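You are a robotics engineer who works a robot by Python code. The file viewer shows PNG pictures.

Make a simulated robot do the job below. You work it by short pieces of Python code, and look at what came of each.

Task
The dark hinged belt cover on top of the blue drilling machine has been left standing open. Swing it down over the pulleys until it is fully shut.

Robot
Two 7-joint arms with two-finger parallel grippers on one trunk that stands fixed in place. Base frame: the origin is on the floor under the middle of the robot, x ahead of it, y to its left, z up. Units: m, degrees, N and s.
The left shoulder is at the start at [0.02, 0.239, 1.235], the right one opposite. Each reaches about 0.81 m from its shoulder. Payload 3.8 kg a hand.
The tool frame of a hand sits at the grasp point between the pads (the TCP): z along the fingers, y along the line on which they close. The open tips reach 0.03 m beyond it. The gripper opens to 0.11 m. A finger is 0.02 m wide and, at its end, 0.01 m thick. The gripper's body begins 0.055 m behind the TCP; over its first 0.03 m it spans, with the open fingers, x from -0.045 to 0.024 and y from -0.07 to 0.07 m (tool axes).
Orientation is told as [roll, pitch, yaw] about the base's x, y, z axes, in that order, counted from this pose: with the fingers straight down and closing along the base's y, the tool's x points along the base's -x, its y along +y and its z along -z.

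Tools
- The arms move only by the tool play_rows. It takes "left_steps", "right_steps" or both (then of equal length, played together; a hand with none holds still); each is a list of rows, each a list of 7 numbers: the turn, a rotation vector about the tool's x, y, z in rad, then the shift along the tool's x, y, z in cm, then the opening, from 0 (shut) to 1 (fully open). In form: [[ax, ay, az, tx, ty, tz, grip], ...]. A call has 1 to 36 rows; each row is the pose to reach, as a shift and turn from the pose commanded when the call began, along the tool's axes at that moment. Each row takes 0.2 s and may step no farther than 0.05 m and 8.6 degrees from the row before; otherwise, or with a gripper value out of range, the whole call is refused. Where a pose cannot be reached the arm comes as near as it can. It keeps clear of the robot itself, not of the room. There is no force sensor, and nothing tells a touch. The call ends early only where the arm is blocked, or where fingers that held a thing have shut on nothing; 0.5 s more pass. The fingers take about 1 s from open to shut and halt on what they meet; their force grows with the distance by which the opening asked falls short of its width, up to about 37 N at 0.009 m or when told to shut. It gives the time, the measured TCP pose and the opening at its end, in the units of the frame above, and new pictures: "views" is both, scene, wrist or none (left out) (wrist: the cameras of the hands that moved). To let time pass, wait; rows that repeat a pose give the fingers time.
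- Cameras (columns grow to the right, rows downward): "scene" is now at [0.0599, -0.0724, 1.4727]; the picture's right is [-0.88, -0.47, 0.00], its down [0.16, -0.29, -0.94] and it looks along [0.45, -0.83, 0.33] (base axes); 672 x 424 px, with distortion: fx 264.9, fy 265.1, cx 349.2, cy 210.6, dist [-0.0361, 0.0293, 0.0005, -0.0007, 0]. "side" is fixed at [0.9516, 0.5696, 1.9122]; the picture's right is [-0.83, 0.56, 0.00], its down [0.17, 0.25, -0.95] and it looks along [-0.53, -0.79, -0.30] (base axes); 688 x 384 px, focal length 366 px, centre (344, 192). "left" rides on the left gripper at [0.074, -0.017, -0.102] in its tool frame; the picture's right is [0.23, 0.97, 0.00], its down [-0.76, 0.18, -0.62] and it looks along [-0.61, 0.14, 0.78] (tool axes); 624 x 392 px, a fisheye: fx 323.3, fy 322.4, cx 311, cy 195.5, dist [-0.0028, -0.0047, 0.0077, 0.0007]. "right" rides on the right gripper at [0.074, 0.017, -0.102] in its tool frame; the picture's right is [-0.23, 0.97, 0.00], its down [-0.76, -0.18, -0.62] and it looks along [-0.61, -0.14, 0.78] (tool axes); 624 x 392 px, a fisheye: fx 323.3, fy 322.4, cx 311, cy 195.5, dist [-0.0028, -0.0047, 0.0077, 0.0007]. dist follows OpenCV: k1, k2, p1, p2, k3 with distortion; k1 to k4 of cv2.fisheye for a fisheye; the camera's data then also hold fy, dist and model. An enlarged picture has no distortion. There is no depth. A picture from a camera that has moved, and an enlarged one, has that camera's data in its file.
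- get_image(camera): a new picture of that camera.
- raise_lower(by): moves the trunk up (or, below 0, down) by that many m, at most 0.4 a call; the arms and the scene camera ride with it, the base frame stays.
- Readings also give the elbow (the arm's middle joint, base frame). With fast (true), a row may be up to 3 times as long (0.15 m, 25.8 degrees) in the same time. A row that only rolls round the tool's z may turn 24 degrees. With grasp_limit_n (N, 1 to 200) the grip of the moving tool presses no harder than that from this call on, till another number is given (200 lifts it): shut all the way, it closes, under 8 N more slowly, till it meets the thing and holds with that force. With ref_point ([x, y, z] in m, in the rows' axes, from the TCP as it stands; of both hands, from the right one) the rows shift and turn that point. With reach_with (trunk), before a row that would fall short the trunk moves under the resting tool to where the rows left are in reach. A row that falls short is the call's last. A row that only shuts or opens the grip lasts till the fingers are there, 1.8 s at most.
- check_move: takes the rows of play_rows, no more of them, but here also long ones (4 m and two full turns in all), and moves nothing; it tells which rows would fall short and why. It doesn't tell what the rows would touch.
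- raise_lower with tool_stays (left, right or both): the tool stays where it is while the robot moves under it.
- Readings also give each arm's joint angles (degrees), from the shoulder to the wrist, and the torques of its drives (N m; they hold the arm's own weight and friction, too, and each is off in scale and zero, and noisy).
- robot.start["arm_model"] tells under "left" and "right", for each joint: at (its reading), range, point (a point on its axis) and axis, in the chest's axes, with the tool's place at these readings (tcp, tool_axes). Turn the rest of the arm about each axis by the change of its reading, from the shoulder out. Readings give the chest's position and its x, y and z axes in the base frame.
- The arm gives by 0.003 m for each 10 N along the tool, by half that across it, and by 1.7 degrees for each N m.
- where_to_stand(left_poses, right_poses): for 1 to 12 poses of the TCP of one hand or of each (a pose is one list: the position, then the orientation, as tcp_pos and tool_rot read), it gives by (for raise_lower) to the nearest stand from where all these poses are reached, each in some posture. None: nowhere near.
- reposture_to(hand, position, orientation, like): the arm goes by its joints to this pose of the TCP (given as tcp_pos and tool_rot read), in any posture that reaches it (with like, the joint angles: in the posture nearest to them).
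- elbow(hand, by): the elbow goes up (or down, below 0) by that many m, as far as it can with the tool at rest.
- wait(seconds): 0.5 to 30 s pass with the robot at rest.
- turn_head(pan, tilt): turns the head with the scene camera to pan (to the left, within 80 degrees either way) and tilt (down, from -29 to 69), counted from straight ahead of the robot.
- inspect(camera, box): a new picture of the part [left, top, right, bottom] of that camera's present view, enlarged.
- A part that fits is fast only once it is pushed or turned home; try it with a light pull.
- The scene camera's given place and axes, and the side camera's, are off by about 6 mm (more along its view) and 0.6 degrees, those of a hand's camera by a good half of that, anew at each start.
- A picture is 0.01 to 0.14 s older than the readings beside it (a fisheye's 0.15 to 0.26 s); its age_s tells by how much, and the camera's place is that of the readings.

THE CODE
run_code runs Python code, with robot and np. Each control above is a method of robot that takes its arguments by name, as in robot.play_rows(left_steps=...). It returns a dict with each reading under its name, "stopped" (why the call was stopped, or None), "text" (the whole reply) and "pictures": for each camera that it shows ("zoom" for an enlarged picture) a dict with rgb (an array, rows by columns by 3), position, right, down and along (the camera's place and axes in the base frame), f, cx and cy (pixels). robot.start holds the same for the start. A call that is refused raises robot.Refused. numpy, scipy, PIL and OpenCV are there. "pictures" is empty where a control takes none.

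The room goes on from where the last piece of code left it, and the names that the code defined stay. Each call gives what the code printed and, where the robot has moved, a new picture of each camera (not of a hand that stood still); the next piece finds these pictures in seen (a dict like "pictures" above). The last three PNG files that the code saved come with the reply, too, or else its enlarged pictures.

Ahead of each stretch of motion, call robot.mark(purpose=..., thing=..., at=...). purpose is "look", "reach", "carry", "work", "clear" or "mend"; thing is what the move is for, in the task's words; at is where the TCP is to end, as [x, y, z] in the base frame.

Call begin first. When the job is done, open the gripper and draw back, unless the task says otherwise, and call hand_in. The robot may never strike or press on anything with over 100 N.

Request:
begin()

```text
The code runs in /workdir/runs/start0.
time_s: 0.0
left_tcp_pos: [0.4658, 0.2369, 1.4499]
left_tool_rot: [-0.1, -0.1, 0.1]
left_grip_width: 0.1098
left_joint angles: [147.0, 13.1, -139.6, 40.9, -33.4, 115.2, -164.3]
left_joint torques: [14.91, -1.28, 2.56, -4.1, -0.09, 0.01, 0.03]
left_elbow: [0.2132, 0.2955, 1.4907]
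right_tcp_pos: [0.1346, -0.5847, 1.3973]
right_tool_rot: [-0.1, 0.0, 0.0]
right_grip_width: 0.1099
right_joint angles: [134.5, 11.9, 57.9, 82.0, 46.6, 110.4, 65.0]
right_joint torques: [8.32, -6.18, -4.39, -3.11, -0.03, 0.03, 0.01]
right_elbow: [0.232, -0.3326, 1.4636]
trunk travel left (down, up): [-0.332, 0.238]
chest position: [-0.0003, -0.0008, 1.2353]
chest axes: [[1.0, 0.0, 0.0], [0.0, 1.0, 0.0], [0.0, 0.0, 1.0]]
head pan, tilt: [-61.7, -19.3]
at 0 s; pictures: scene, right, left, side
```

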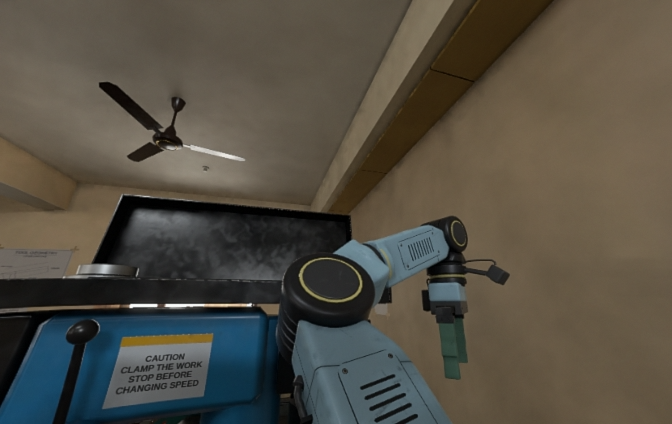

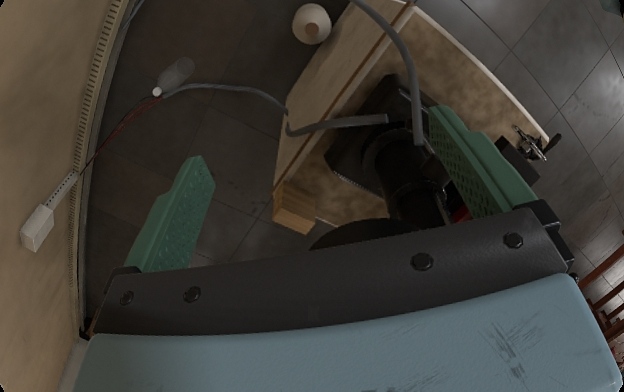

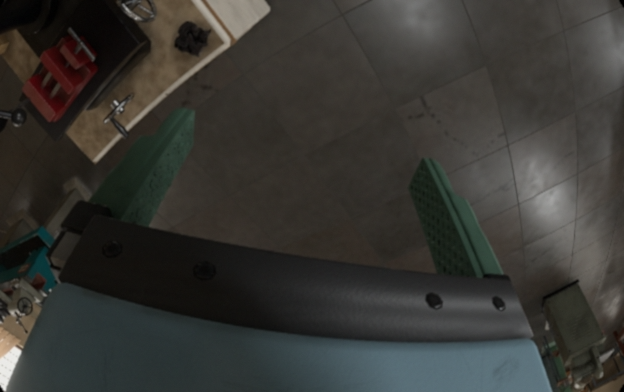

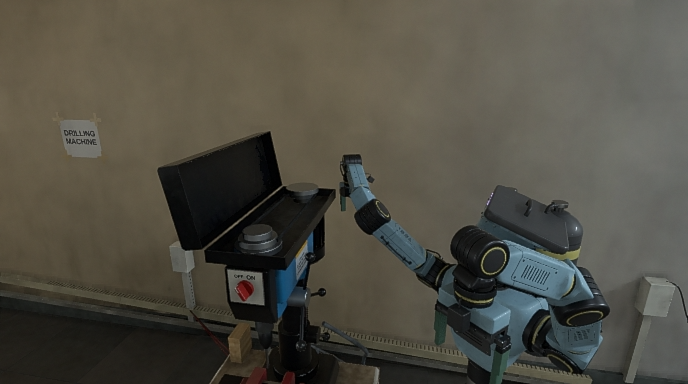

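```python
import json
from PIL import Image
print(robot.start.keys())
print(json.dumps(robot.start["arm_model"],default=lambda o: np.asarray(o).tolist()))
for k,v in robot.start['pictures'].items():
    print(k,{a:(b if a!='rgb' else b.shape) for a,b in v.items()})
z1=robot.inspect(camera='side',box=[140,110,370,290])
z2=robot.inspect(camera='scene',box=[60,170,260,330])
z3=robot.inspect(camera='scene',box=[240,170,440,330])
for z in (z1,z2,z3):
    print({a:(b if a!='rgb' else b.shape) for a,b in z['pictures']['zoom'].items()})
```

```text
dict_keys(['stopped', 'text', 'time_s', 'left_tcp_pos', 'left_tool_rot', 'left_grip_width', 'left_joint angles', 'left_joint torques', 'left_elbow', 'right_tcp_pos', 'right_tool_rot', 'right_grip_width', 'right_joint angles', 'right_joint torques', 'right_elbow', 'trunk travel left (down, up)', 'chest position', 'chest axes', 'head pan, tilt', 'pictures', 'arm_model'])
{"left": {"at": [147.01, 13.09, -139.55, 40.9, -33.37, 115.16, -164.33], "range": [[-66.0, 170.0], [-23.0, 147.0], [-147.0, 147.0], [2.0, 144.0], [-164.0, 164.0], [-115.0, 115.0], [-172.0, 172.0]], "point": [[0.02, 0.1698, 0.0], [0.02, 0.2388, 0.0], [0.0713, 0.2607, 0.079], [0.2122, 0.2932, 0.2548], [0.2894, 0.2886, 0.3178], [0.4657, 0.2395, 0.4042], [0.4658, 0.2395, 0.3492]], "axis": [[0.0, -1.0, 0.0], [-0.8388, 0.0, 0.5444], [-0.5303, -0.2265, -0.817], [0.4503, 0.7412, -0.4978], [-0.8711, 0.2425, -0.427], [0.2683, 0.9633, -0.0004], [-0.0018, 0.001, 1.0]], "slides": [false, false, false, false, false, false, false], "tcp": [0.466, 0.2393, 0.2142], "tool_axes": [[-1.0, -0.0018, -0.0018], [-0.0018, 1.0, -0.001], [0.0018, -0.001, -1.0]]}, "right": {"at": [134.52, 11.85, 57.85, 82.02, 46.64, 110.43, 65.04], "range": [[-66.0, 170.0], [-23.0, 147.0], [-147.0, 147.0], [2.0,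 144.0], [-164.0, 164.0], [-115.0, 115.0], [-172.0, 172.0]], "point": [[0.02, -0.1698, 0.0], [0.02, -0.2388, 0.0], [0.0875, -0.2587, 0.0664], [0.2303, -0.3295, 0.2289], [0.2151, -0.413, 0.2813], [0.1351, -0.5848, 0.3521], [0.1351, -0.5849, 0.2971]], "axis": [[0.0, -1.0, 0.0], [0.7012, 0.0, -0.713], [0.6978, -0.2054, 0.6862], [0.5158, -0.5207, -0.6803], [-0.3953, -0.8491, 0.3503], [0.9067, -0.4217, 0.001], [0.0004, -0.0015, -1.0]], "slides": [false, false, false, false, false, false, false], "tcp": [0.1352, -0.5851, 0.1621], "tool_axes": [[-1.0, -0.0003, -0.0004], [-0.0003, 1.0, -0.0015], [0.0004, -0.0015, -1.0]]}}
scene {'position': array([ 0.0599, -0.0724,  1.4727]), 'right': array([-0.8808, -0.4734,  0.    ]), 'down': array([ 0.1564, -0.291 , -0.9439]), 'along': array([ 0.4469, -0.8314,  0.3303]), 'f': 264.9, 'cx': 349.2, 'cy': 210.6, 'fy': 265.1, 'dist': array([-0.0361,  0.0293,  0.0005, -0.0007,  0.    ]), 'model': 'radial', 'age_s': 0.131, 'rgb': (424, 672, 3)}
right {'position': array([ 0.0608, -0.5676,  1.4989]), 'right': array([ 0.2271,  0.9738, -0.002 ]), 'down': array([ 0.7618, -0.1764,  0.6233]), 'along': array([ 0.6067, -0.1431, -0.782 ]), 'f': 323.3, 'cx': 311.0, 'cy': 195.5, 'fy': 322.4, 'dist': array([-0.0028, -0.0047,  0.0077,  0.0007]), 'model': 'fisheye', 'age_s': 0.238, 'rgb': (392, 624, 3)}
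left {'position': array([0.3906, 0.2218, 1.5498]), 'right': array([-0.229 ,  0.9734, -0.0035]), 'down': array([0.7601, 0.1811, 0.624 ]), 'along': array([ 0.6081,  0.1402, -0.7814]), 'f': 323.3, 'cx': 311.0, 'cy': 195.5, 'fy': 322.4, 'dist': array([-0.0028, -0.0047,  0.0077,  0.0007]), 'model': 'fisheye', 'age_s': 0.232, 'rgb': (392, 624, 3)}
side {'position': array([0.9516, 0.5696, 1.9122]), 'right': array([-0.8311,  0.5561,  0.    ]), 'down': array([ 0.1686,  0.252 , -0.9529]), 'along': array([-0.5299, -0.792 , -0.3032]), 'f': 366.4, 'cx': 344.0, 'cy': 192.0, 'age_s': 0.132, 'rgb': (384, 688, 3)}
{'position': array([0.9516, 0.5696, 1.9122]), 'right': array([-0.8311,  0.5561,  0.    ]), 'down': array([ 0.1686,  0.252 , -0.9529]), 'along': array([-0.5299, -0.792 , -0.3032]), 'f': 781.7, 'cx': 533.9, 'cy': 174.9, 'age_s': 0.132, 'rgb': (384, 688, 3)}
{'position': array([ 0.0599, -0.0724,  1.4727]), 'right': array([-0.8808, -0.4734,  0.    ]), 'down': array([ 0.1564, -0.291 , -0.9439]), 'along': array([ 0.4469, -0.8314,  0.3303]), 'f': 693.6, 'cx': 831.0, 'cy': 107.3, 'age_s': 0.131, 'rgb': (422, 672, 3)}
{'position': array([ 0.0599, -0.0724,  1.4727]), 'right': array([-0.8808, -0.4734,  0.    ]), 'down': array([ 0.1564, -0.291 , -0.9439]), 'along': array([ 0.4469, -0.8314,  0.3303]), 'f': 694.6, 'cx': 360.1, 'cy': 106.9, 'age_s': 0.131, 'rgb': (422, 672, 3)}
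at 0 s; pictures: 002_zoom.png, 003_zoom.png, 004_zoom.png
```

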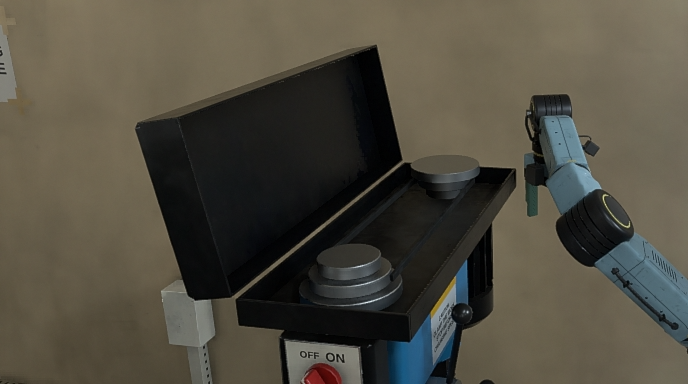

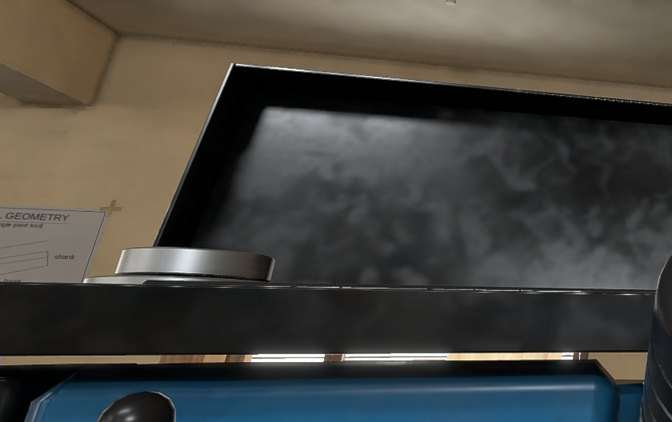

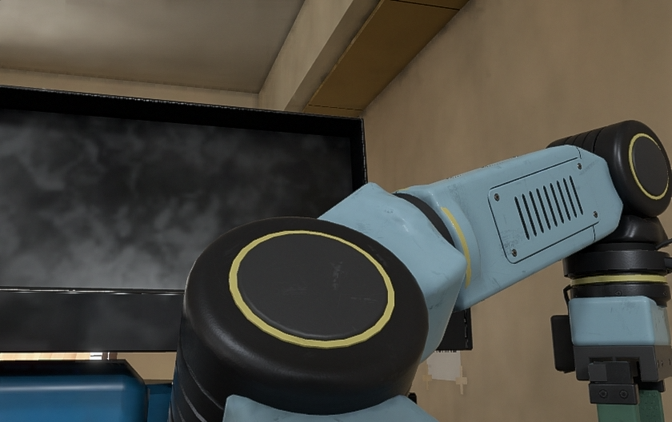

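```python
Z={}
def zoom(name,cam,box):
    z=robot.inspect(camera=cam,box=box)['pictures']['zoom']; Z[name]=z
    im=z['rgb'].astype(float)/255
    im=(im**0.55*255).astype(np.uint8)
    Image.fromarray(im).resize((im.shape[1]*2,im.shape[0]*2),Image.LANCZOS).save(name+'.png')
    return z
zoom('sA','side',[145,150,285,280])
zoom('sB','side',[245,120,355,215])
zoom('cA','scene',[0,170,200,330])
```

```text
at 0 s; pictures: sA.png, sB.png, cA.png
```

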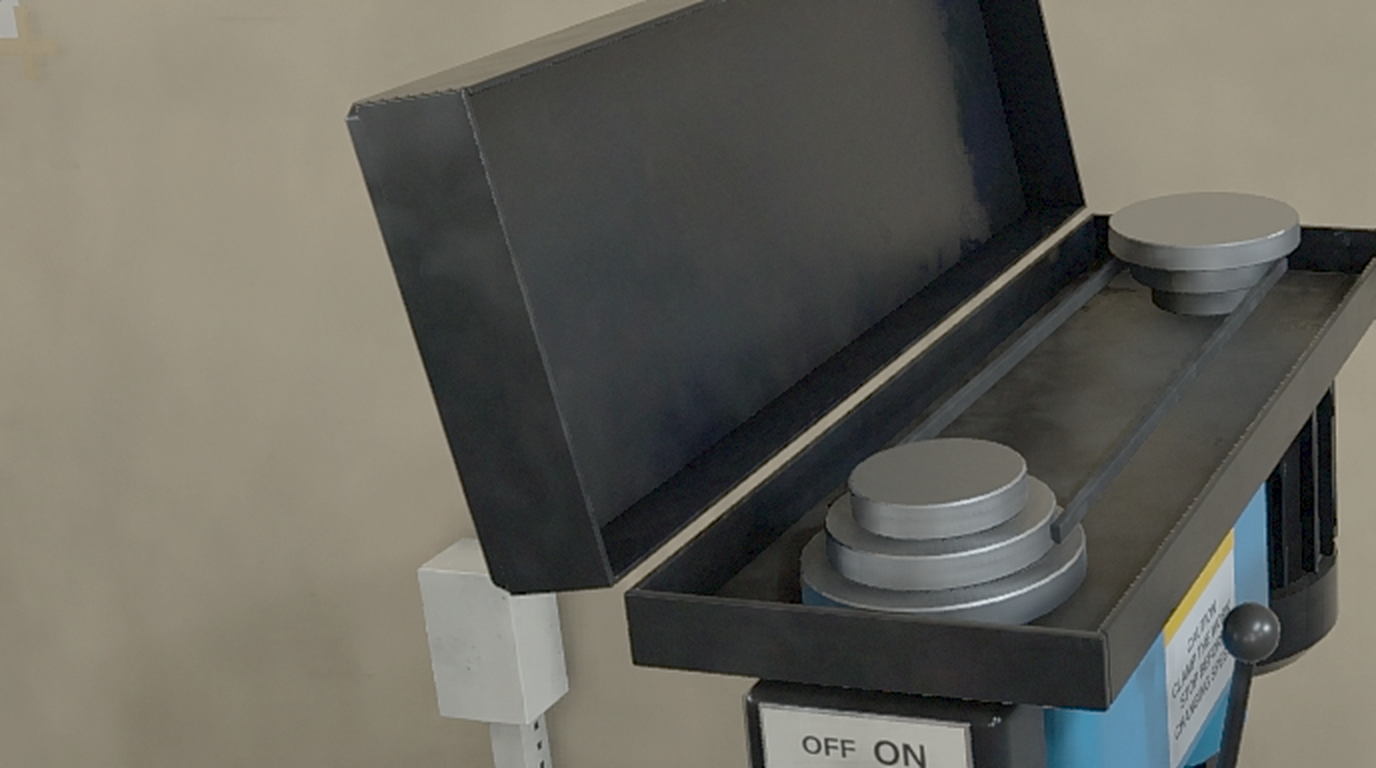

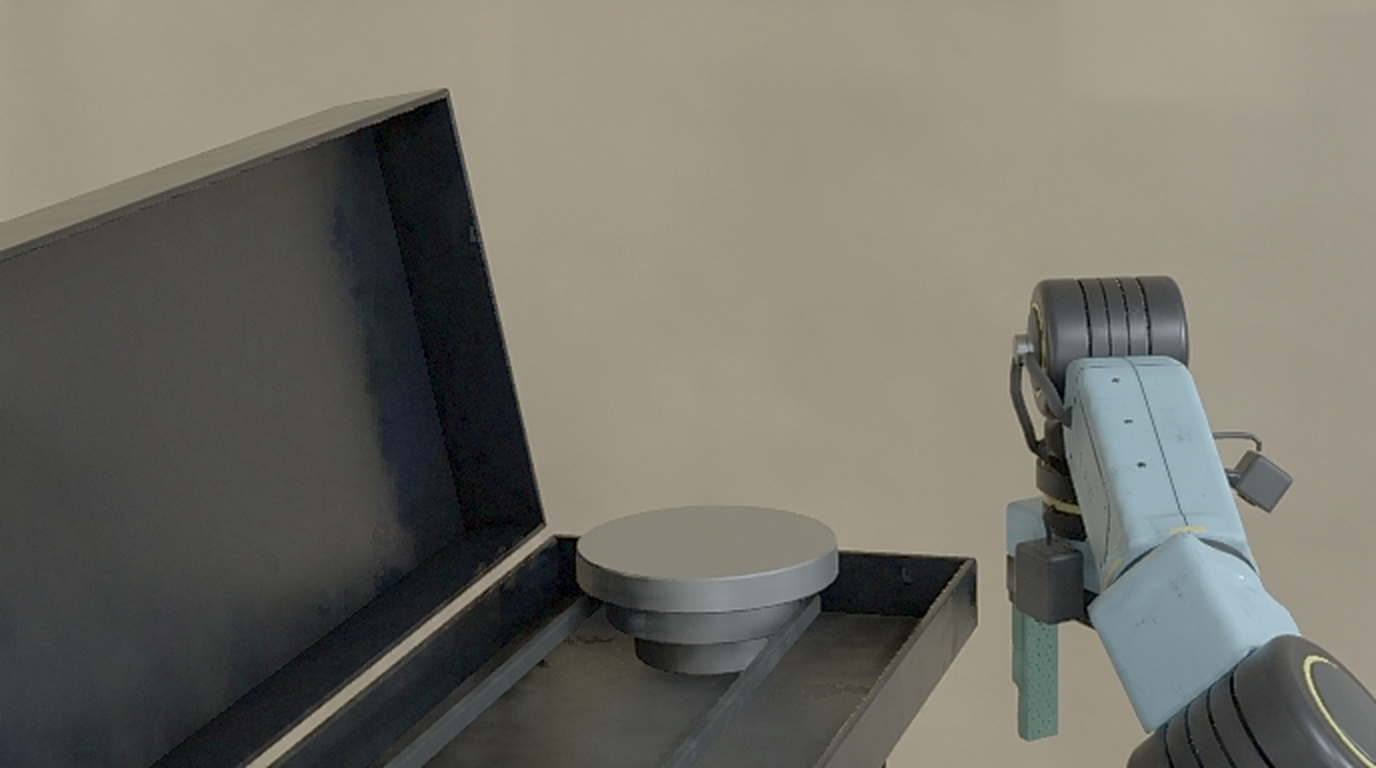

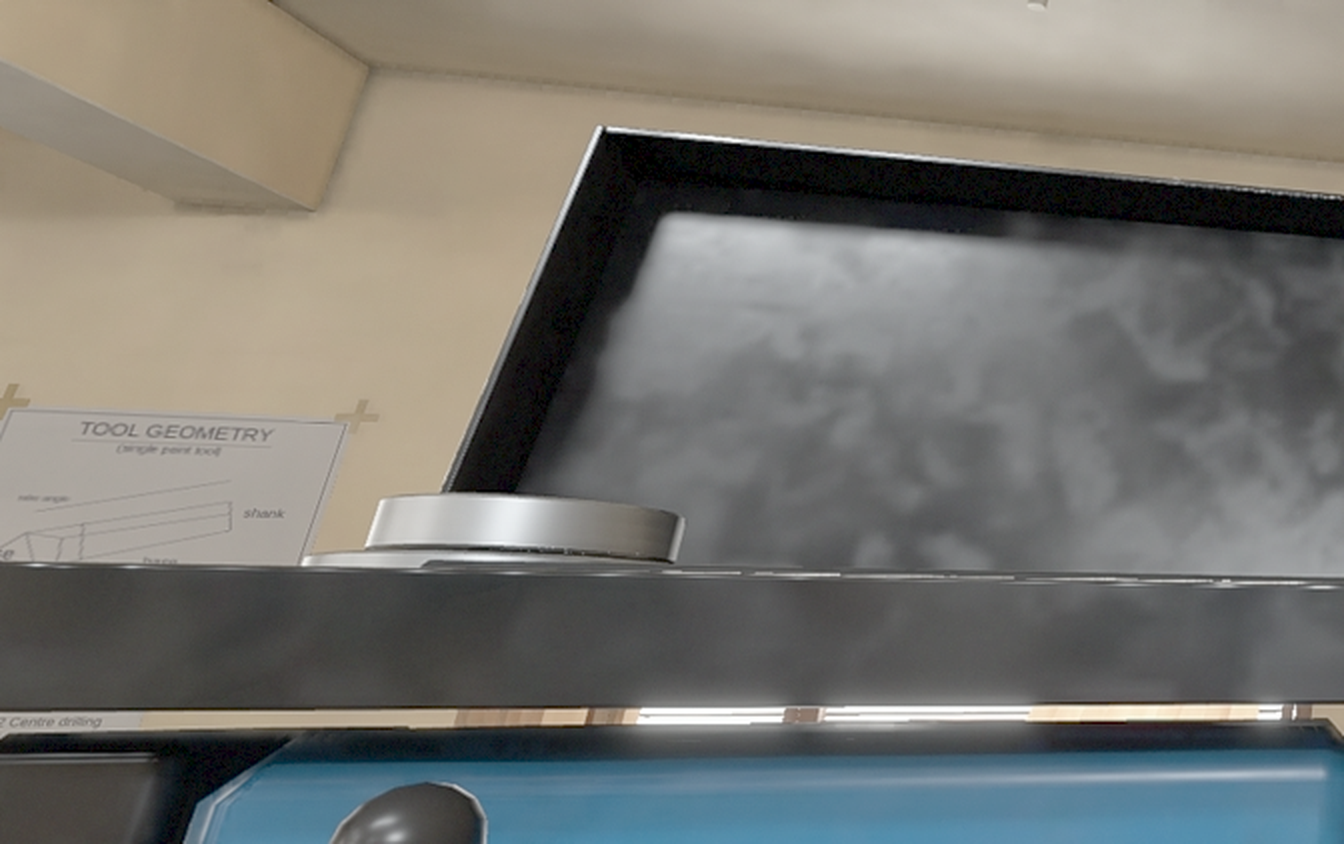

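```python
zoom('cB','scene',[300,190,440,320])
def ray(c,u,v):
    d=c['along']+c['right']*(u-c['cx'])/c['f']+c['down']*(v-c['cy'])/c.get('fy',c['f'])
    return np.array(c['position']),d/np.linalg.norm(d)
def tri(rs):
    A=np.zeros((3,3));b=np.zeros(3)
    for p,d in rs:
        M=np.eye(3)-np.outer(d,d);A+=M;b+=M@p
    x=np.linalg.solve(A,b)
    return x,[np.linalg.norm(np.cross(x-p,d)) for p,d in rs]
def r2(n,u,v): return ray(Z[n],(u+.5)/2-.5,(v+.5)/2-.5)
A=tri([r2('sA',466,91),r2('cA',601,127)]);print(A)
B=tri([r2('sB',447,90),ray(z3['pictures']['zoom'],363,118)]);print(B)
print(B[0]-A[0],np.linalg.norm(B[0]-A[0]))
```

```text
(array([ 0.81272992, -0.3265247 ,  1.71652263]), [np.float64(0.0014188112811486567), np.float64(0.00141881128114869)])
(array([ 0.41246841, -0.73161835,  1.71679017]), [np.float64(0.004317954817367465), np.float64(0.004317954817366954)])
[-4.00261517e-01 -4.05093650e-01  2.67544017e-04] 0.5694824129313523
at 0 s; pictures: cB.png
```

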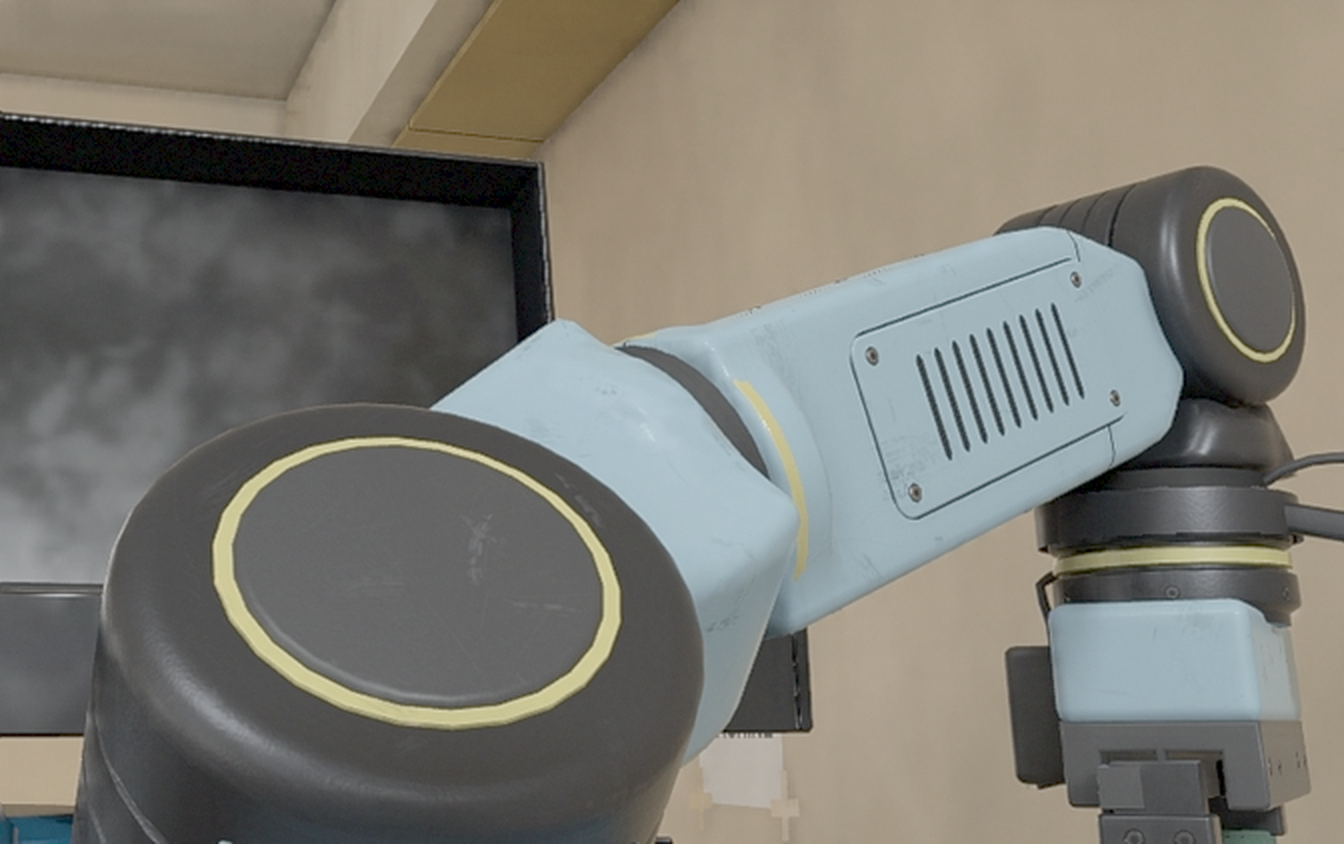

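```python
from scipy.optimize import least_squares
from scipy.spatial.transform import Rotation as Rot, Slerp
def proj(c,P):
    d=np.asarray(P)-c['position']
    return np.array([c['cx']+c['f']*(d@c['right'])/(d@c['along']),c['cy']+c.get('fy',c['f'])*(d@c['down'])/(d@c['along'])])
up=np.array([0,0,1.])
def model(p):
    O=p[:3];yaw,L,W,h,th,D,gn,gz=p[3:11]
    e=np.array([np.cos(yaw),np.sin(yaw),0]); n=np.array([e[1],-e[0],0])
    if n@(-O)<0: n=-n
    T=lambda a,b,c:O+a*L*e+b*W*n-c*h*up
    r=np.cos(th)*n+np.sin(th)*up; t=-np.sin(th)*n+np.cos(th)*up
    Ld=lambda a,b,c:O+gn*n+gz*up+a*L*e+b*W*r+c*D*t
    return T,Ld,e,n
obs=[('sA','L',(0,1,0),466,91),('sA','L',(0,1,1),346,108),('sA','L',(0,0,0),614,584),('sA','L',(0,0,1),495,593),
('sA','T',(0,0,0),626,594),('sA','T',(0,0,1),634,664),('sA','T',(0,1,0),1106,633),('sA','T',(0,1,1),1109,708),
('sB','L',(1,1,0),447,89),('sB','L',(1,1,1),338,104),('sB','L',(1,0,0),545,526),('sB','T',(1,0,0),555,535),('sB','T',(1,1,0),976,559),('sB','T',(1,1,1),977,625),
('cA','L',(0,1,0),599,126),('cB','L',(1,1,0),544,162),('cB','T',(1,1,1),813,731)]
lines=[('cA',(1,0),0,565),('cA',(1,0),1344,578),('cA',(1,1),0,711),('cA',(1,1),1344,702)]
def cam(nm,p):
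    c=dict(Z[nm]); k=11 if nm[0]=='s' else 17
    R=Rot.from_rotvec(p[k+3:k+6]).as_matrix()
    c['position']=c['position']+p[k:k+3]
    for a in('right','down','along'): c[a]=R@c[a]
    return c
def res(p):
    T,Ld,e,n=model(p); r=[]
    for nm,k,abc,u,v in obs:
        P=(T if k=='T' else Ld)(*abc); c=cam(nm,p)
        r+=list((proj(c,P)*2+.5-[u,v])/2)
    for nm,bc,u,v in lines:
        c=cam(nm,p);a=proj(c,T(0.2,*bc))*2+.5;b=proj(c,T(1,*bc))*2+.5
        d=(b-a)/np.linalg.norm(b-a); q=np.array([u,v])-a
        r.append((d[0]*q[1]-d[1]*q[0])/2)
    for k in (11,17): r+=list(p[k:k+3]/0.005)+list(p[k+3:k+6]/0.007)
    return np.array(r)
p0=np.r_[0.77,-0.29,1.52,np.radians(-135),0.57,0.2,0.035,np.radians(105),0.06,0,0,np.zeros(12)]
s=least_squares(res,p0);pm=s.x
print(np.round(pm,4),np.degrees(pm[[3,7]]));print(np.round(s.fun,1))
print(np.sqrt(np.diag(np.linalg.inv(s.jac.T@s.jac))).round(4))
T,Ld,e,n=model(pm)
for abc in [(0,0,0),(1,0,0),(0,1,0),(1,1,0)]: print(abc,T(*abc).round(3),Ld(*abc).round(3))
print(e,n)
```

```text
[ 7.7920e-01 -2.9930e-01  1.5074e+00 -2.3545e+00  5.6590e-01  2.1060e-01
  3.3900e-02  1.7365e+00  5.6000e-02 -4.2000e-03  4.5000e-03 -1.3000e-03
  1.9000e-03 -2.0000e-04 -6.0000e-03 -1.0000e-03 -4.8000e-03  1.3000e-03
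 -1.9000e-03  2.0000e-04  2.3000e-03 -5.9000e-03 -1.0000e-04] [-134.9016147    99.49261027]
[ 1.   0.  -0.1  0.2 -0.5 -1.2  0.6 -1.  -1.2 -0.9 -0.5  0.7 -0.1  1.
  0.6  1.4  0.3  1.  -0.3  2.1 -0.8 -0.8 -1.5 -0.7  1.2 -1.6  1.1 -0.4
  0.1  0.7 -0.8 -1.1  0.4 -0.7  1.3 -3.   0.3 -0.1 -0.3  0.4 -0.  -0.9
 -0.1 -0.7  0.3 -0.4  0.   0.3 -0.8 -0. ]
[0.0049 0.0058 0.004  0.0052 0.0042 0.0015 0.0005 0.0046 0.0008 0.0008
 0.0007 0.0047 0.0044 0.004  0.0023 0.0023 0.0046 0.0047 0.0044 0.004
 0.003  0.0028 0.0048]
(0, 0, 0) [ 0.779 -0.299  1.507] [ 0.782 -0.302  1.512]
(1, 0, 0) [ 0.38  -0.7    1.507] [ 0.383 -0.703  1.512]
(0, 1, 0) [ 0.63  -0.151  1.507] [ 0.807 -0.327  1.72 ]
(1, 1, 0) [ 0.23  -0.552  1.507] [ 0.407 -0.728  1.72 ]
[-0.70589153 -0.70831994  0.        ] [-0.70831994  0.70589153  0.        ]
at 0 s; pictures: none, as the robot has not moved
```

```python
O=pm[:3].copy(); W=pm[5]; D=pm[8]; TH0=np.degrees(pm[7])
def M(P): d=np.asarray(P)-O; return np.array([d@e,d@n,P[2]])
def Bs(a,b,z): return np.r_[(O+a*e+b*n)[:2],z]
ball=tri([r2('sA',1250,632),r2('cA',408,850)]);print('ball',M(ball[0]),ball[1])
am=robot.start['arm_model']['right']
def fk(q,chest):
    R=np.eye(3);t=np.zeros(3);pts=[]
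    for i in range(7):
        p=np.array(am['point'][i]);ax=np.array(am['axis'][i]);ax=ax/np.linalg.norm(ax)
        pts.append(R@p+t+chest)
        Ri=Rot.from_rotvec(ax*np.radians(q[i]-am['at'][i])).as_matrix()
        t=t+R@(p-Ri@p);R=R@Ri
    return R@np.array(am['tcp'])+t+chest,R@np.array(am['tool_axes']).T,pts
R0=np.diag([-1.,1,-1])
def R_of(rpy): return Rot.from_euler('xyz',rpy,degrees=True).as_matrix()@R0
def rpy_of(R): return Rot.from_matrix(R@R0.T).as_euler('xyz',degrees=True)
def Rtool(pitch):  # pitch up positive; fingers toward the hinge, tool x along the hinge
    p=np.radians(pitch); z=-n*np.cos(p)+up*np.sin(p); x=e; return np.c_[x,np.cross(z,x),z]
lo,hi=np.array(am['range']).T
def ik(P,R,q0,chest,w=0.0002):
    f=lambda q:(lambda o:np.r_[o[0]-P,0.2*Rot.from_matrix(o[1]@R.T).as_rotvec(),w*np.radians(q-q0)*10])(fk(q,chest))
    s=least_squares(f,np.clip(q0,lo+.01,hi-.01),bounds=(lo,hi));return s.x,np.linalg.norm(s.fun[:6])
Hb,Hz=-0.004,O[2]+0.001
def lidpt(a,th,r,t):
    th=np.radians(th); return Bs(a,Hb+r*np.cos(th)-t*np.sin(th),Hz+r*np.sin(th)+t*np.cos(th))
RW=0.2135
print(M(lidpt(0,TH0,RW,0)),M(Ld(0,1,0)))
for a in (0.22,0.28,0.35):
    poses=[(lidpt(a,TH0,RW,-0.07),Rtool(-10)),(lidpt(a,TH0,RW,0.0),Rtool(-10)),(lidpt(a,80,RW,0),Rtool(10)),(lidpt(a,60,RW,0),Rtool(30)),(lidpt(a,30,RW,0.03),Rtool(15)),(lidpt(a,4,RW+.01,0.04),Rtool(0))]
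    print(a,robot.where_to_stand(right_poses=[list(P)+list(rpy_of(R)) for P,R in poses])['text'])
    ch=np.array([0,0,1.2353+0.22]);q=np.array(am['at']);Pp,Rp,_=fk(q,ch)
    for P,R in poses:
        sl=Slerp([0,1],Rot.from_matrix([Rp,R]))
        for s_ in np.linspace(0,1,8)[1:]:
            q,err=ik(Pp+(P-Pp)*s_,sl(s_).as_matrix(),q,ch)
        Pp,Rp=P,R
        print(M(P).round(3),q.round(0),round(err,4),'elbow',M(fk(q,ch)[2][3]).round(3))
```

```text
ball [0.1333784  0.22501254 1.43798688] [np.float64(0.0009276002434695644), np.float64(0.0009276002434690795)]
[ 1.45699606e-17 -3.92105050e-02  1.71902363e+00] [ 1.05023730e-17 -3.89334396e-02  1.71970603e+00]
0.22 by: None
[0.22  0.03  1.731] [107. -21.  57.  67.  97.  53.  83.] 0.0 elbow [0.223 0.439 1.563]
[ 0.22  -0.039  1.719] [108.  -8.  57.  48.  96.  49.  94.] 0.0 elbow [0.265 0.382 1.572]
[0.22  0.033 1.719] [ 91. -23.  47.  82. 117.  35.  75.] 0.0 elbow [0.203 0.44  1.483]
[0.22  0.103 1.693] [ 68. -23.  28. 101. 134.  25.  73.] 0.0 elbow [0.209 0.455 1.366]
[0.22  0.166 1.641] [ 58. -23.  11. 115. 123.  53.  83.] 0.0 elbow [0.218 0.475 1.321]
[0.22  0.216 1.564] [ 48. -23.  -0. 125. 117.  75.  87.] 0.0 elbow [0.233 0.499 1.28 ]
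0.28 by: 0.2
[0.28  0.03  1.731] [109. -20.  59.  77. 104.  53.  70.] 0.0 elbow [0.226 0.438 1.57 ]
[ 0.28  -0.039  1.719] [109.  -9.  61.  60. 104.  48.  78.] 0.0 elbow [0.262 0.387 1.573]
[0.28  0.033 1.719] [ 94. -23.  53.  91. 130.  37.  55.] 0.0 elbow [0.205 0.439 1.496]
[0.28  0.103 1.693] [ 69. -22.  34. 110. 155.  30.  51.] 0.0 elbow [0.21  0.448 1.371]
[0.28  0.166 1.641] [ 59. -23.  18. 124. 134.  55.  69.] 0.0 elbow [0.217 0.471 1.326]
[0.28  0.216 1.564] [ 49. -23.   6. 134. 124.  76.  76.] 0.0 elbow [0.233 0.494 1.282]
0.35 by: 0.2
[0.35  0.03  1.731] [112. -18.  62.  85. 111.  55.  56.] 0.0 elbow [0.238 0.43  1.586]
[ 0.35  -0.039  1.719] [111.  -8.  64.  69. 111.  49.  62.] 0.0 elbow [0.271 0.382 1.584]
[0.35  0.033 1.719] [ 98. -20.  57.  98. 142.  43.  39.] 0.0 elbow [0.215 0.426 1.516]
[0.35  0.103 1.693] [ 67. -12.  33. 118. 164.  42.  51.] 0.0 elbow [0.243 0.401 1.353]
[0.35  0.166 1.641] [ 65. -23.  28. 133. 147.  60.  52.] 0.0 elbow [0.212 0.459 1.35 ]
[0.35  0.216 1.564] [ 54. -23.  17. 144. 133.  80.  60.] 0.0 elbow [0.226 0.48  1.302]
at 0 s; pictures: scene, side
```

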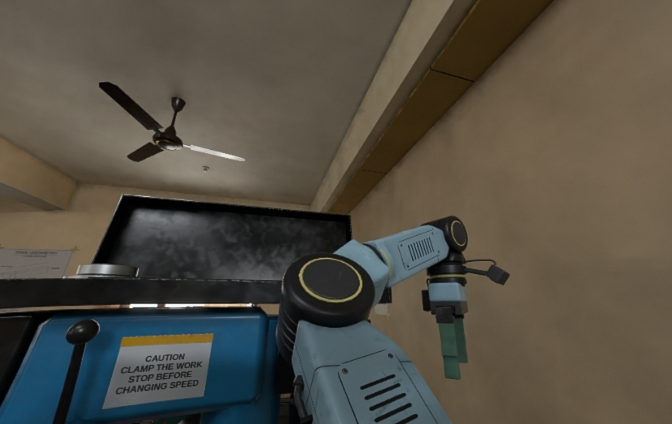

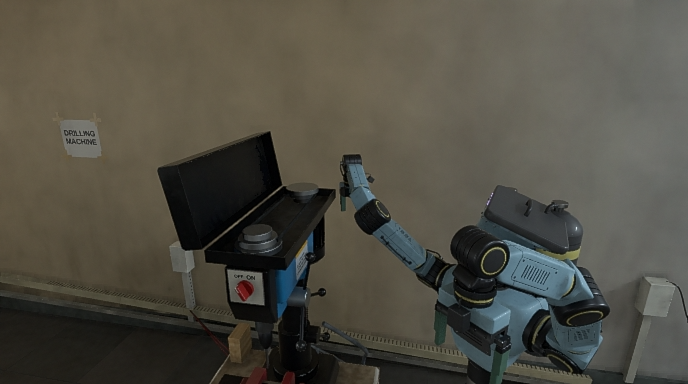

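```python
A0=0.29
Ppre=lidpt(A0,TH0,RW,-0.075)
robot.mark(purpose='reach',thing='belt cover',at=[float(x) for x in Ppre])
r=robot.raise_lower(by=0.2);print(r['text'])
def cur(r): return np.array(r['right_tcp_pos']),R_of(r['right_tool_rot'])
def rows_of(P0,Rr,poses):
    return [[float(x) for x in np.r_[Rot.from_matrix(Rr.T@R).as_rotvec(),100*Rr.T@(P-P0),g]] for P,R,g in poses]
P0,Rc=cur(r)
sl=Slerp([0,1],Rot.from_matrix([Rc,Rtool(90-TH0)]))
Cc=Bs(0.47,0.19,1.72)
N=18;poses=[]
def ease(u): return 0.5*u+0.5*(3*u*u-2*u**3)
for i in range(1,N+1):
    s_=ease(i/N); poses.append(((1-s_)**2*P0+2*s_*(1-s_)*Cc+s_**2*Ppre,sl(s_).as_matrix(),1-0.55*s_))
rows=rows_of(P0,Rc,poses)
print(robot.check_move(right_steps=rows)['text'])
q=np.array(r['right_joint angles']);ch=np.array(r['chest position'])
for P,R,g in poses:
    q,err=ik(P,R,q,ch);o=fk(q,ch);print(M(P).round(3),q.round(0),round(err,4),M(o[2][3]).round(3),M(o[2][5]).round(3))
```

```text
time_s: 3.0
left_tcp_pos: [0.4671, 0.2387, 1.6476]
left_tool_rot: [-0.1, -0.1, 0.1]
left_grip_width: 0.1098
left_joint angles: [147.0, 13.1, -139.8, 41.1, -33.1, 114.9, -164.4]
left_joint torques: [14.53, -1.65, 2.4, -4.49, -0.07, 0.09, -0.01]
left_elbow: [0.2117, 0.2908, 1.6926]
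right_tcp_pos: [0.1355, -0.5857, 1.5982]
right_tool_rot: [-0.1, 0.0, 0.0]
right_grip_width: 0.1099
right_joint angles: [134.5, 11.8, 57.9, 82.2, 46.7, 110.3, 65.0]
right_joint torques: [8.77, -5.75, -4.94, -3.24, -0.09, 0.13, 0.01]
right_elbow: [0.2308, -0.3296, 1.6652]
trunk travel left (down, up): [-0.532, 0.038]
chest position: [0.0003, -0.0006, 1.4351]
chest axes: [[1.0, 0.0, -0.0001], [0.0, 1.0, 0.0002], [0.0001, -0.0002, 1.0]]
head pan, tilt: [-61.7, -19.3]
every row is in reach
[0.645 0.25  1.606] [134.  10.  58.  82.  48. 110.  65.] 0.0 [0.398 0.373 1.666] [0.642 0.258 1.796]
[0.63  0.244 1.615] [134.   7.  57.  83.  50. 109.  66.] 0.0 [0.385 0.381 1.666] [0.623 0.263 1.804]
[0.612 0.237 1.626] [133.   4.  57.  84.  52. 108.  67.] 0.0 [0.37  0.39  1.666] [0.601 0.268 1.813]
[0.592 0.229 1.637] [133.   1.  57.  84.  55. 107.  68.] 0.0 [0.355 0.399 1.665] [0.576 0.273 1.821]
[0.57  0.219 1.649] [132.  -2.  57.  85.  58. 105.  69.] 0.0 [0.339 0.409 1.663] [0.551 0.279 1.828]
[0.547 0.208 1.661] [131.  -6.  56.  85.  62. 103.  70.] 0.0 [0.323 0.419 1.659] [0.524 0.283 1.834]
[0.522 0.196 1.672] [130.  -9.  56.  85.  65. 101.  71.] 0.0 [0.308 0.428 1.653] [0.497 0.287 1.837]
[0.497 0.182 1.683] [128. -11.  56.  85.  69.  97.  72.] 0.0 [0.294 0.436 1.646] [0.47  0.289 1.838]
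[0.472 0.167 1.692] [126. -14.  56.  85.  73.  94.  73.] 0.0 [0.281 0.443 1.638] [0.444 0.289 1.836]
[0.446 0.152 1.701] [125. -16.  57.  85.  77.  89.  73.] 0.0 [0.27  0.448 1.629] [0.419 0.287 1.832]
[0.421 0.135 1.709] [123. -18.  57.  84.  81.  85.  73.] 0.0 [0.26  0.451 1.619] [0.396 0.283 1.825]
[0.397 0.119 1.715] [121. -19.  57.  84.  85.  80.  73.] 0.0 [0.251 0.453 1.609] [0.374 0.277 1.817]
[0.374 0.102 1.72 ] [119. -20.  57.  83.  89.  75.  73.] 0.0 [0.245 0.453 1.599] [0.355 0.269 1.808]
[0.353 0.086 1.724] [117. -20.  57.  82.  92.  70.  72.] 0.0 [0.24  0.451 1.59 ] [0.337 0.26  1.798]
[0.333 0.071 1.727] [115. -20.  58.  80.  96.  66.  72.] 0.0 [0.236 0.448 1.581] [0.322 0.25  1.788]
[0.316 0.057 1.729] [113. -20.  58.  79.  99.  61.  71.] 0.0 [0.234 0.444 1.574] [0.309 0.24  1.778]
[0.302 0.045 1.731] [112. -20.  58.  77. 101.  58.  70.] 0.0 [0.233 0.44  1.567] [0.298 0.231 1.77 ]
[0.29  0.035 1.731] [111. -19.  58.  76. 104.  55.  69.] 0.0 [0.232 0.436 1.562] [0.29  0.222 1.763]
at 3 s; pictures: scene, right, left, side
```

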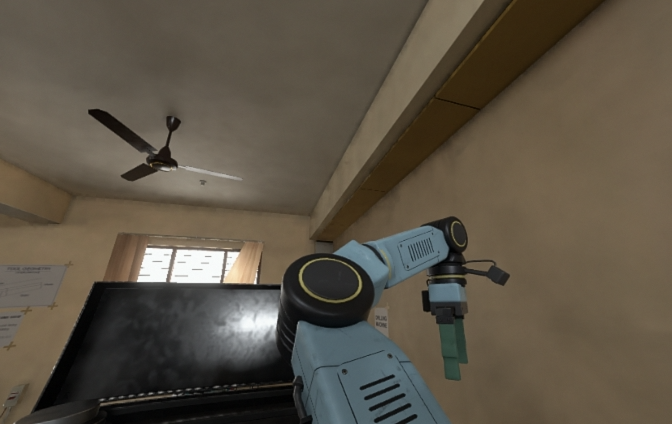

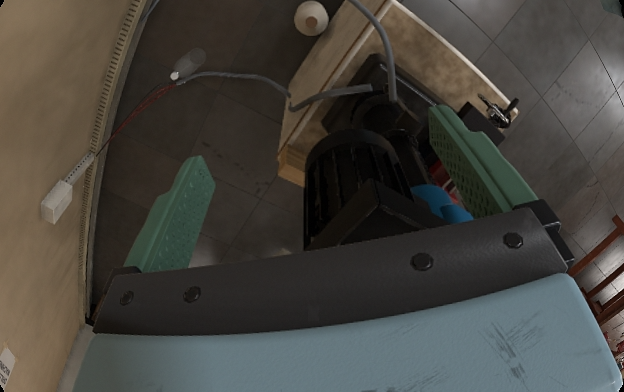

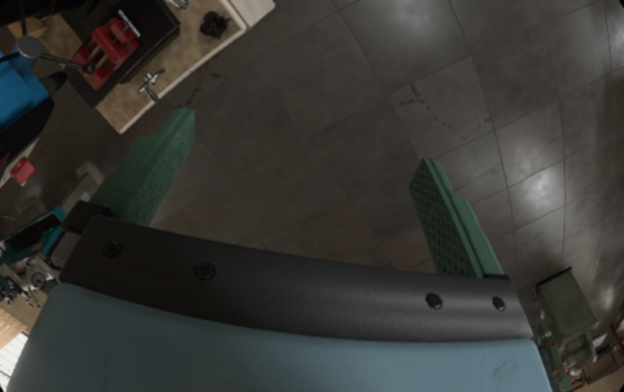

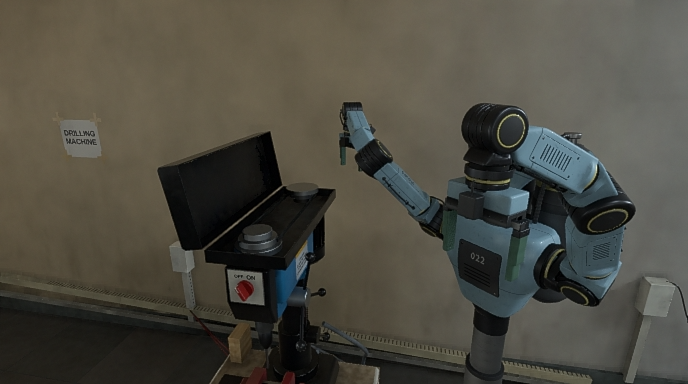

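```python
zoom('cC','scene',[10,260,300,424])
robot.mark(purpose='reach',thing='belt cover',at=[float(x) for x in Ppre])
r=robot.play_rows(right_steps=rows);print(r['text'])
P1,R1=cur(r);print(M(P1),M(Ppre),np.degrees(Rot.from_matrix(R1.T@Rtool(90-TH0)).as_rotvec()),M(r['right_elbow']))
zoom('sC','side',[170,110,300,200])
```

```text
time_s: 7.1
left_tcp_pos: [0.4667, 0.239, 1.6481]
left_tool_rot: [0.0, -0.1, 0.1]
left_grip_width: 0.1098
left_joint angles: [147.0, 13.0, -139.8, 40.7, -33.2, 115.2, -164.5]
left_joint torques: [14.71, -1.43, 2.43, -4.22, -0.07, 0.03, 0.03]
left_elbow: [0.2117, 0.2908, 1.6926]
right_tcp_pos: [0.5501, -0.4774, 1.7299]
right_tool_rot: [-80.3, -0.1, 44.8]
right_grip_width: 0.0502
right_joint angles: [101.6, -11.7, 39.2, 75.7, 116.4, 66.9, 74.9]
right_joint torques: [16.8, -0.5, -4.59, 1.68, 0.28, -1.06, -0.06]
right_elbow: [0.3294, -0.1927, 1.5205]
right joints allow a turn about the tool's z of: [100.0, -270.0]
trunk travel left (down, up): [-0.532, 0.038]
chest position: [0.0009, -0.0007, 1.4353]
chest axes: [[1.0, 0.0, -0.0002], [0.0, 1.0, 0.0001], [0.0002, -0.0001, 1.0]]
head pan, tilt: [-61.7, -19.3]
[0.28783015 0.03657093 1.7299    ] [0.29       0.03476251 1.73139266] [ 0.20712882 -0.27753953 -0.14834289] [0.24196172 0.39386446 1.5205    ]
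at 7 s; pictures: scene, right, side, cC.png, sC.png
```

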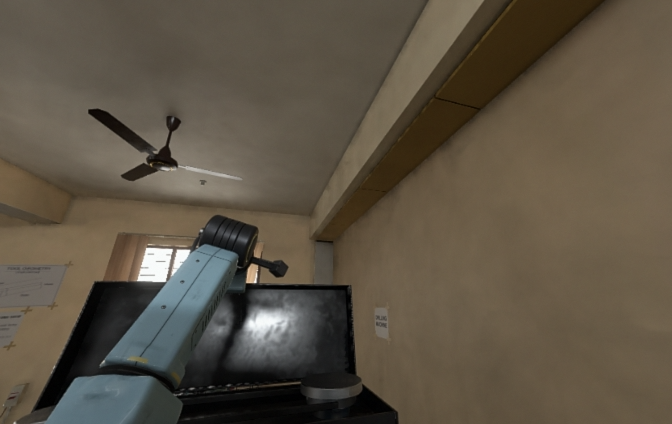

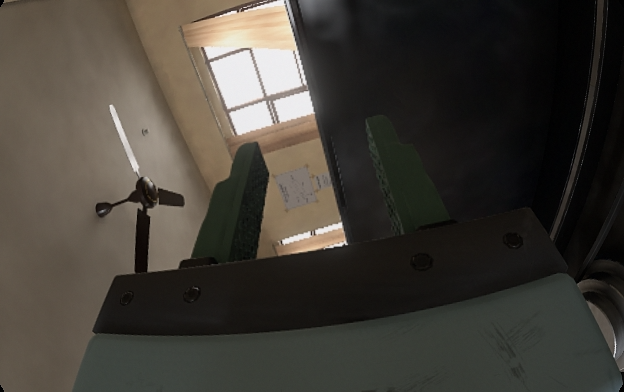

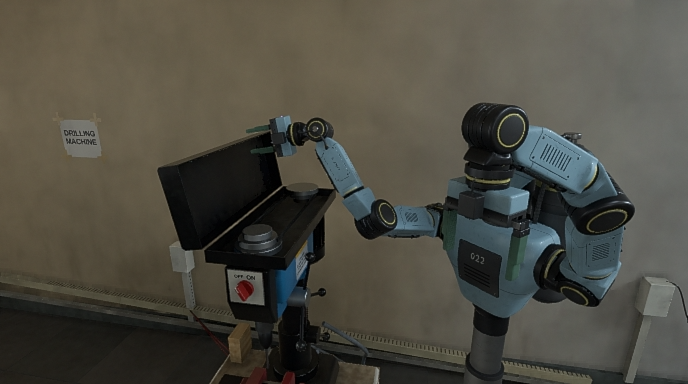

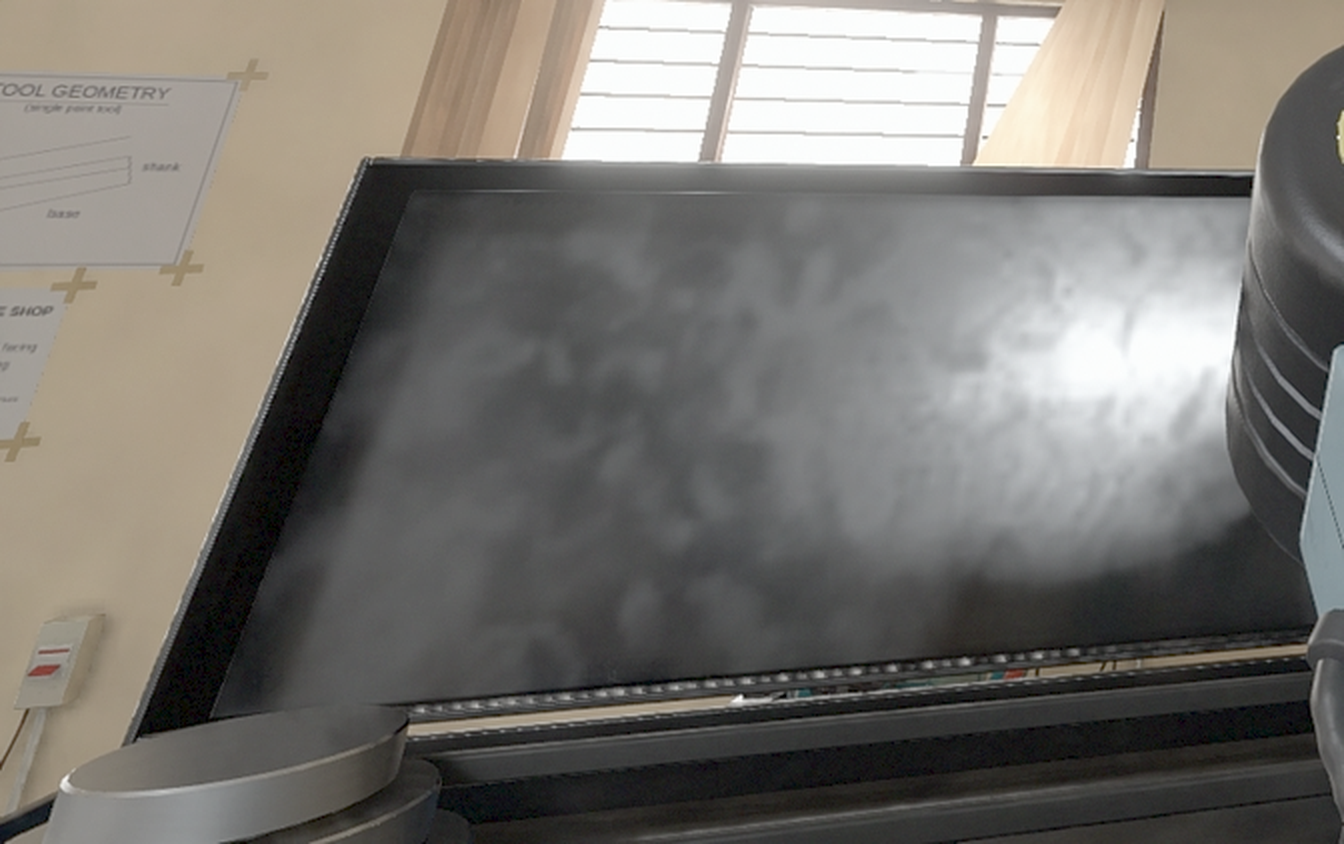

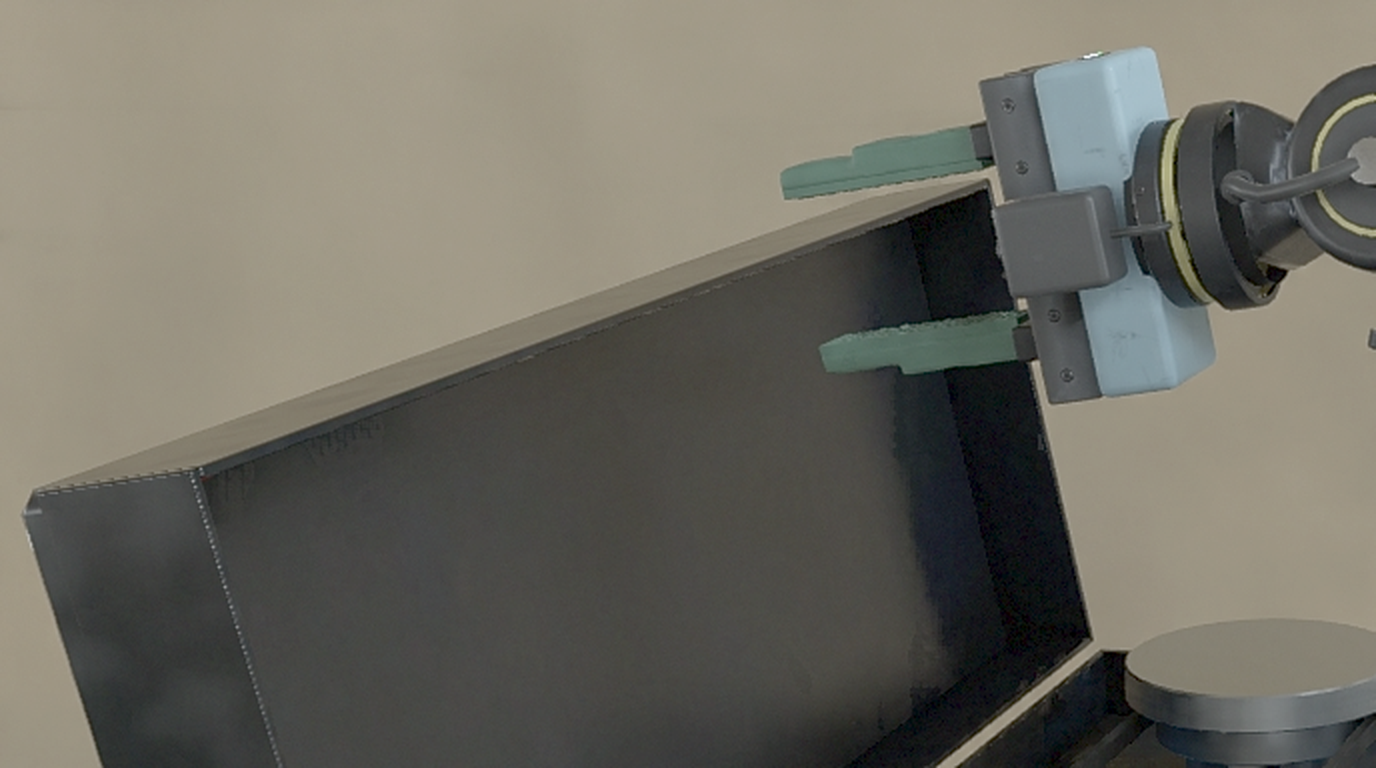

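```python
from PIL import ImageDraw
def overlay(nm,pts,segs,c=None):
    c=c or Z[nm]; im=Image.open(nm+'.png').convert('RGB');d=ImageDraw.Draw(im)
    for P in pts:
        u,v=proj(c,P)*2+.5; d.ellipse([u-3,v-3,u+3,v+3],outline='red')
    for Pa,Pb in segs:
        for s_ in np.linspace(0,1,40):
            P=Pa+(Pb-Pa)*s_
            if (P-c['position'])@c['along']>0.02:
                u,v=proj(c,P)*2+.5; d.ellipse([u-1,v-1,u+1,v+1],fill='yellow')
    im.save(nm+'.png')
def tips(P,R,w): return [P+R@np.array([x,sg*(w/2+y),0.03]) for sg in(-1,1) for x in(-.01,.01) for y in (0,.01)]
def segs(): return [(Ld(0,1,0),Ld(1,1,0)),(Ld(0,0,0),Ld(1,0,0)),(T(0,0,0),T(1,0,0)),(T(0,1,0),T(1,1,0)),(Ld(1,0,0),Ld(1,1,0)),(T(1,0,0),T(1,1,0))]
zoom('rA','right',[170,0,624,290]);overlay('rA',tips(P1,R1,.0502),segs())
zoom('cD','scene',[240,270,420,424]);overlay('cD',[],segs(),cam('cD',pm))
zoom('sD','side',[235,112,300,165]);overlay('sD',tips(P1,R1,.0502),segs(),cam('sD',pm))
```

```text
at 7 s; pictures: rA.png, cD.png, sD.png
```

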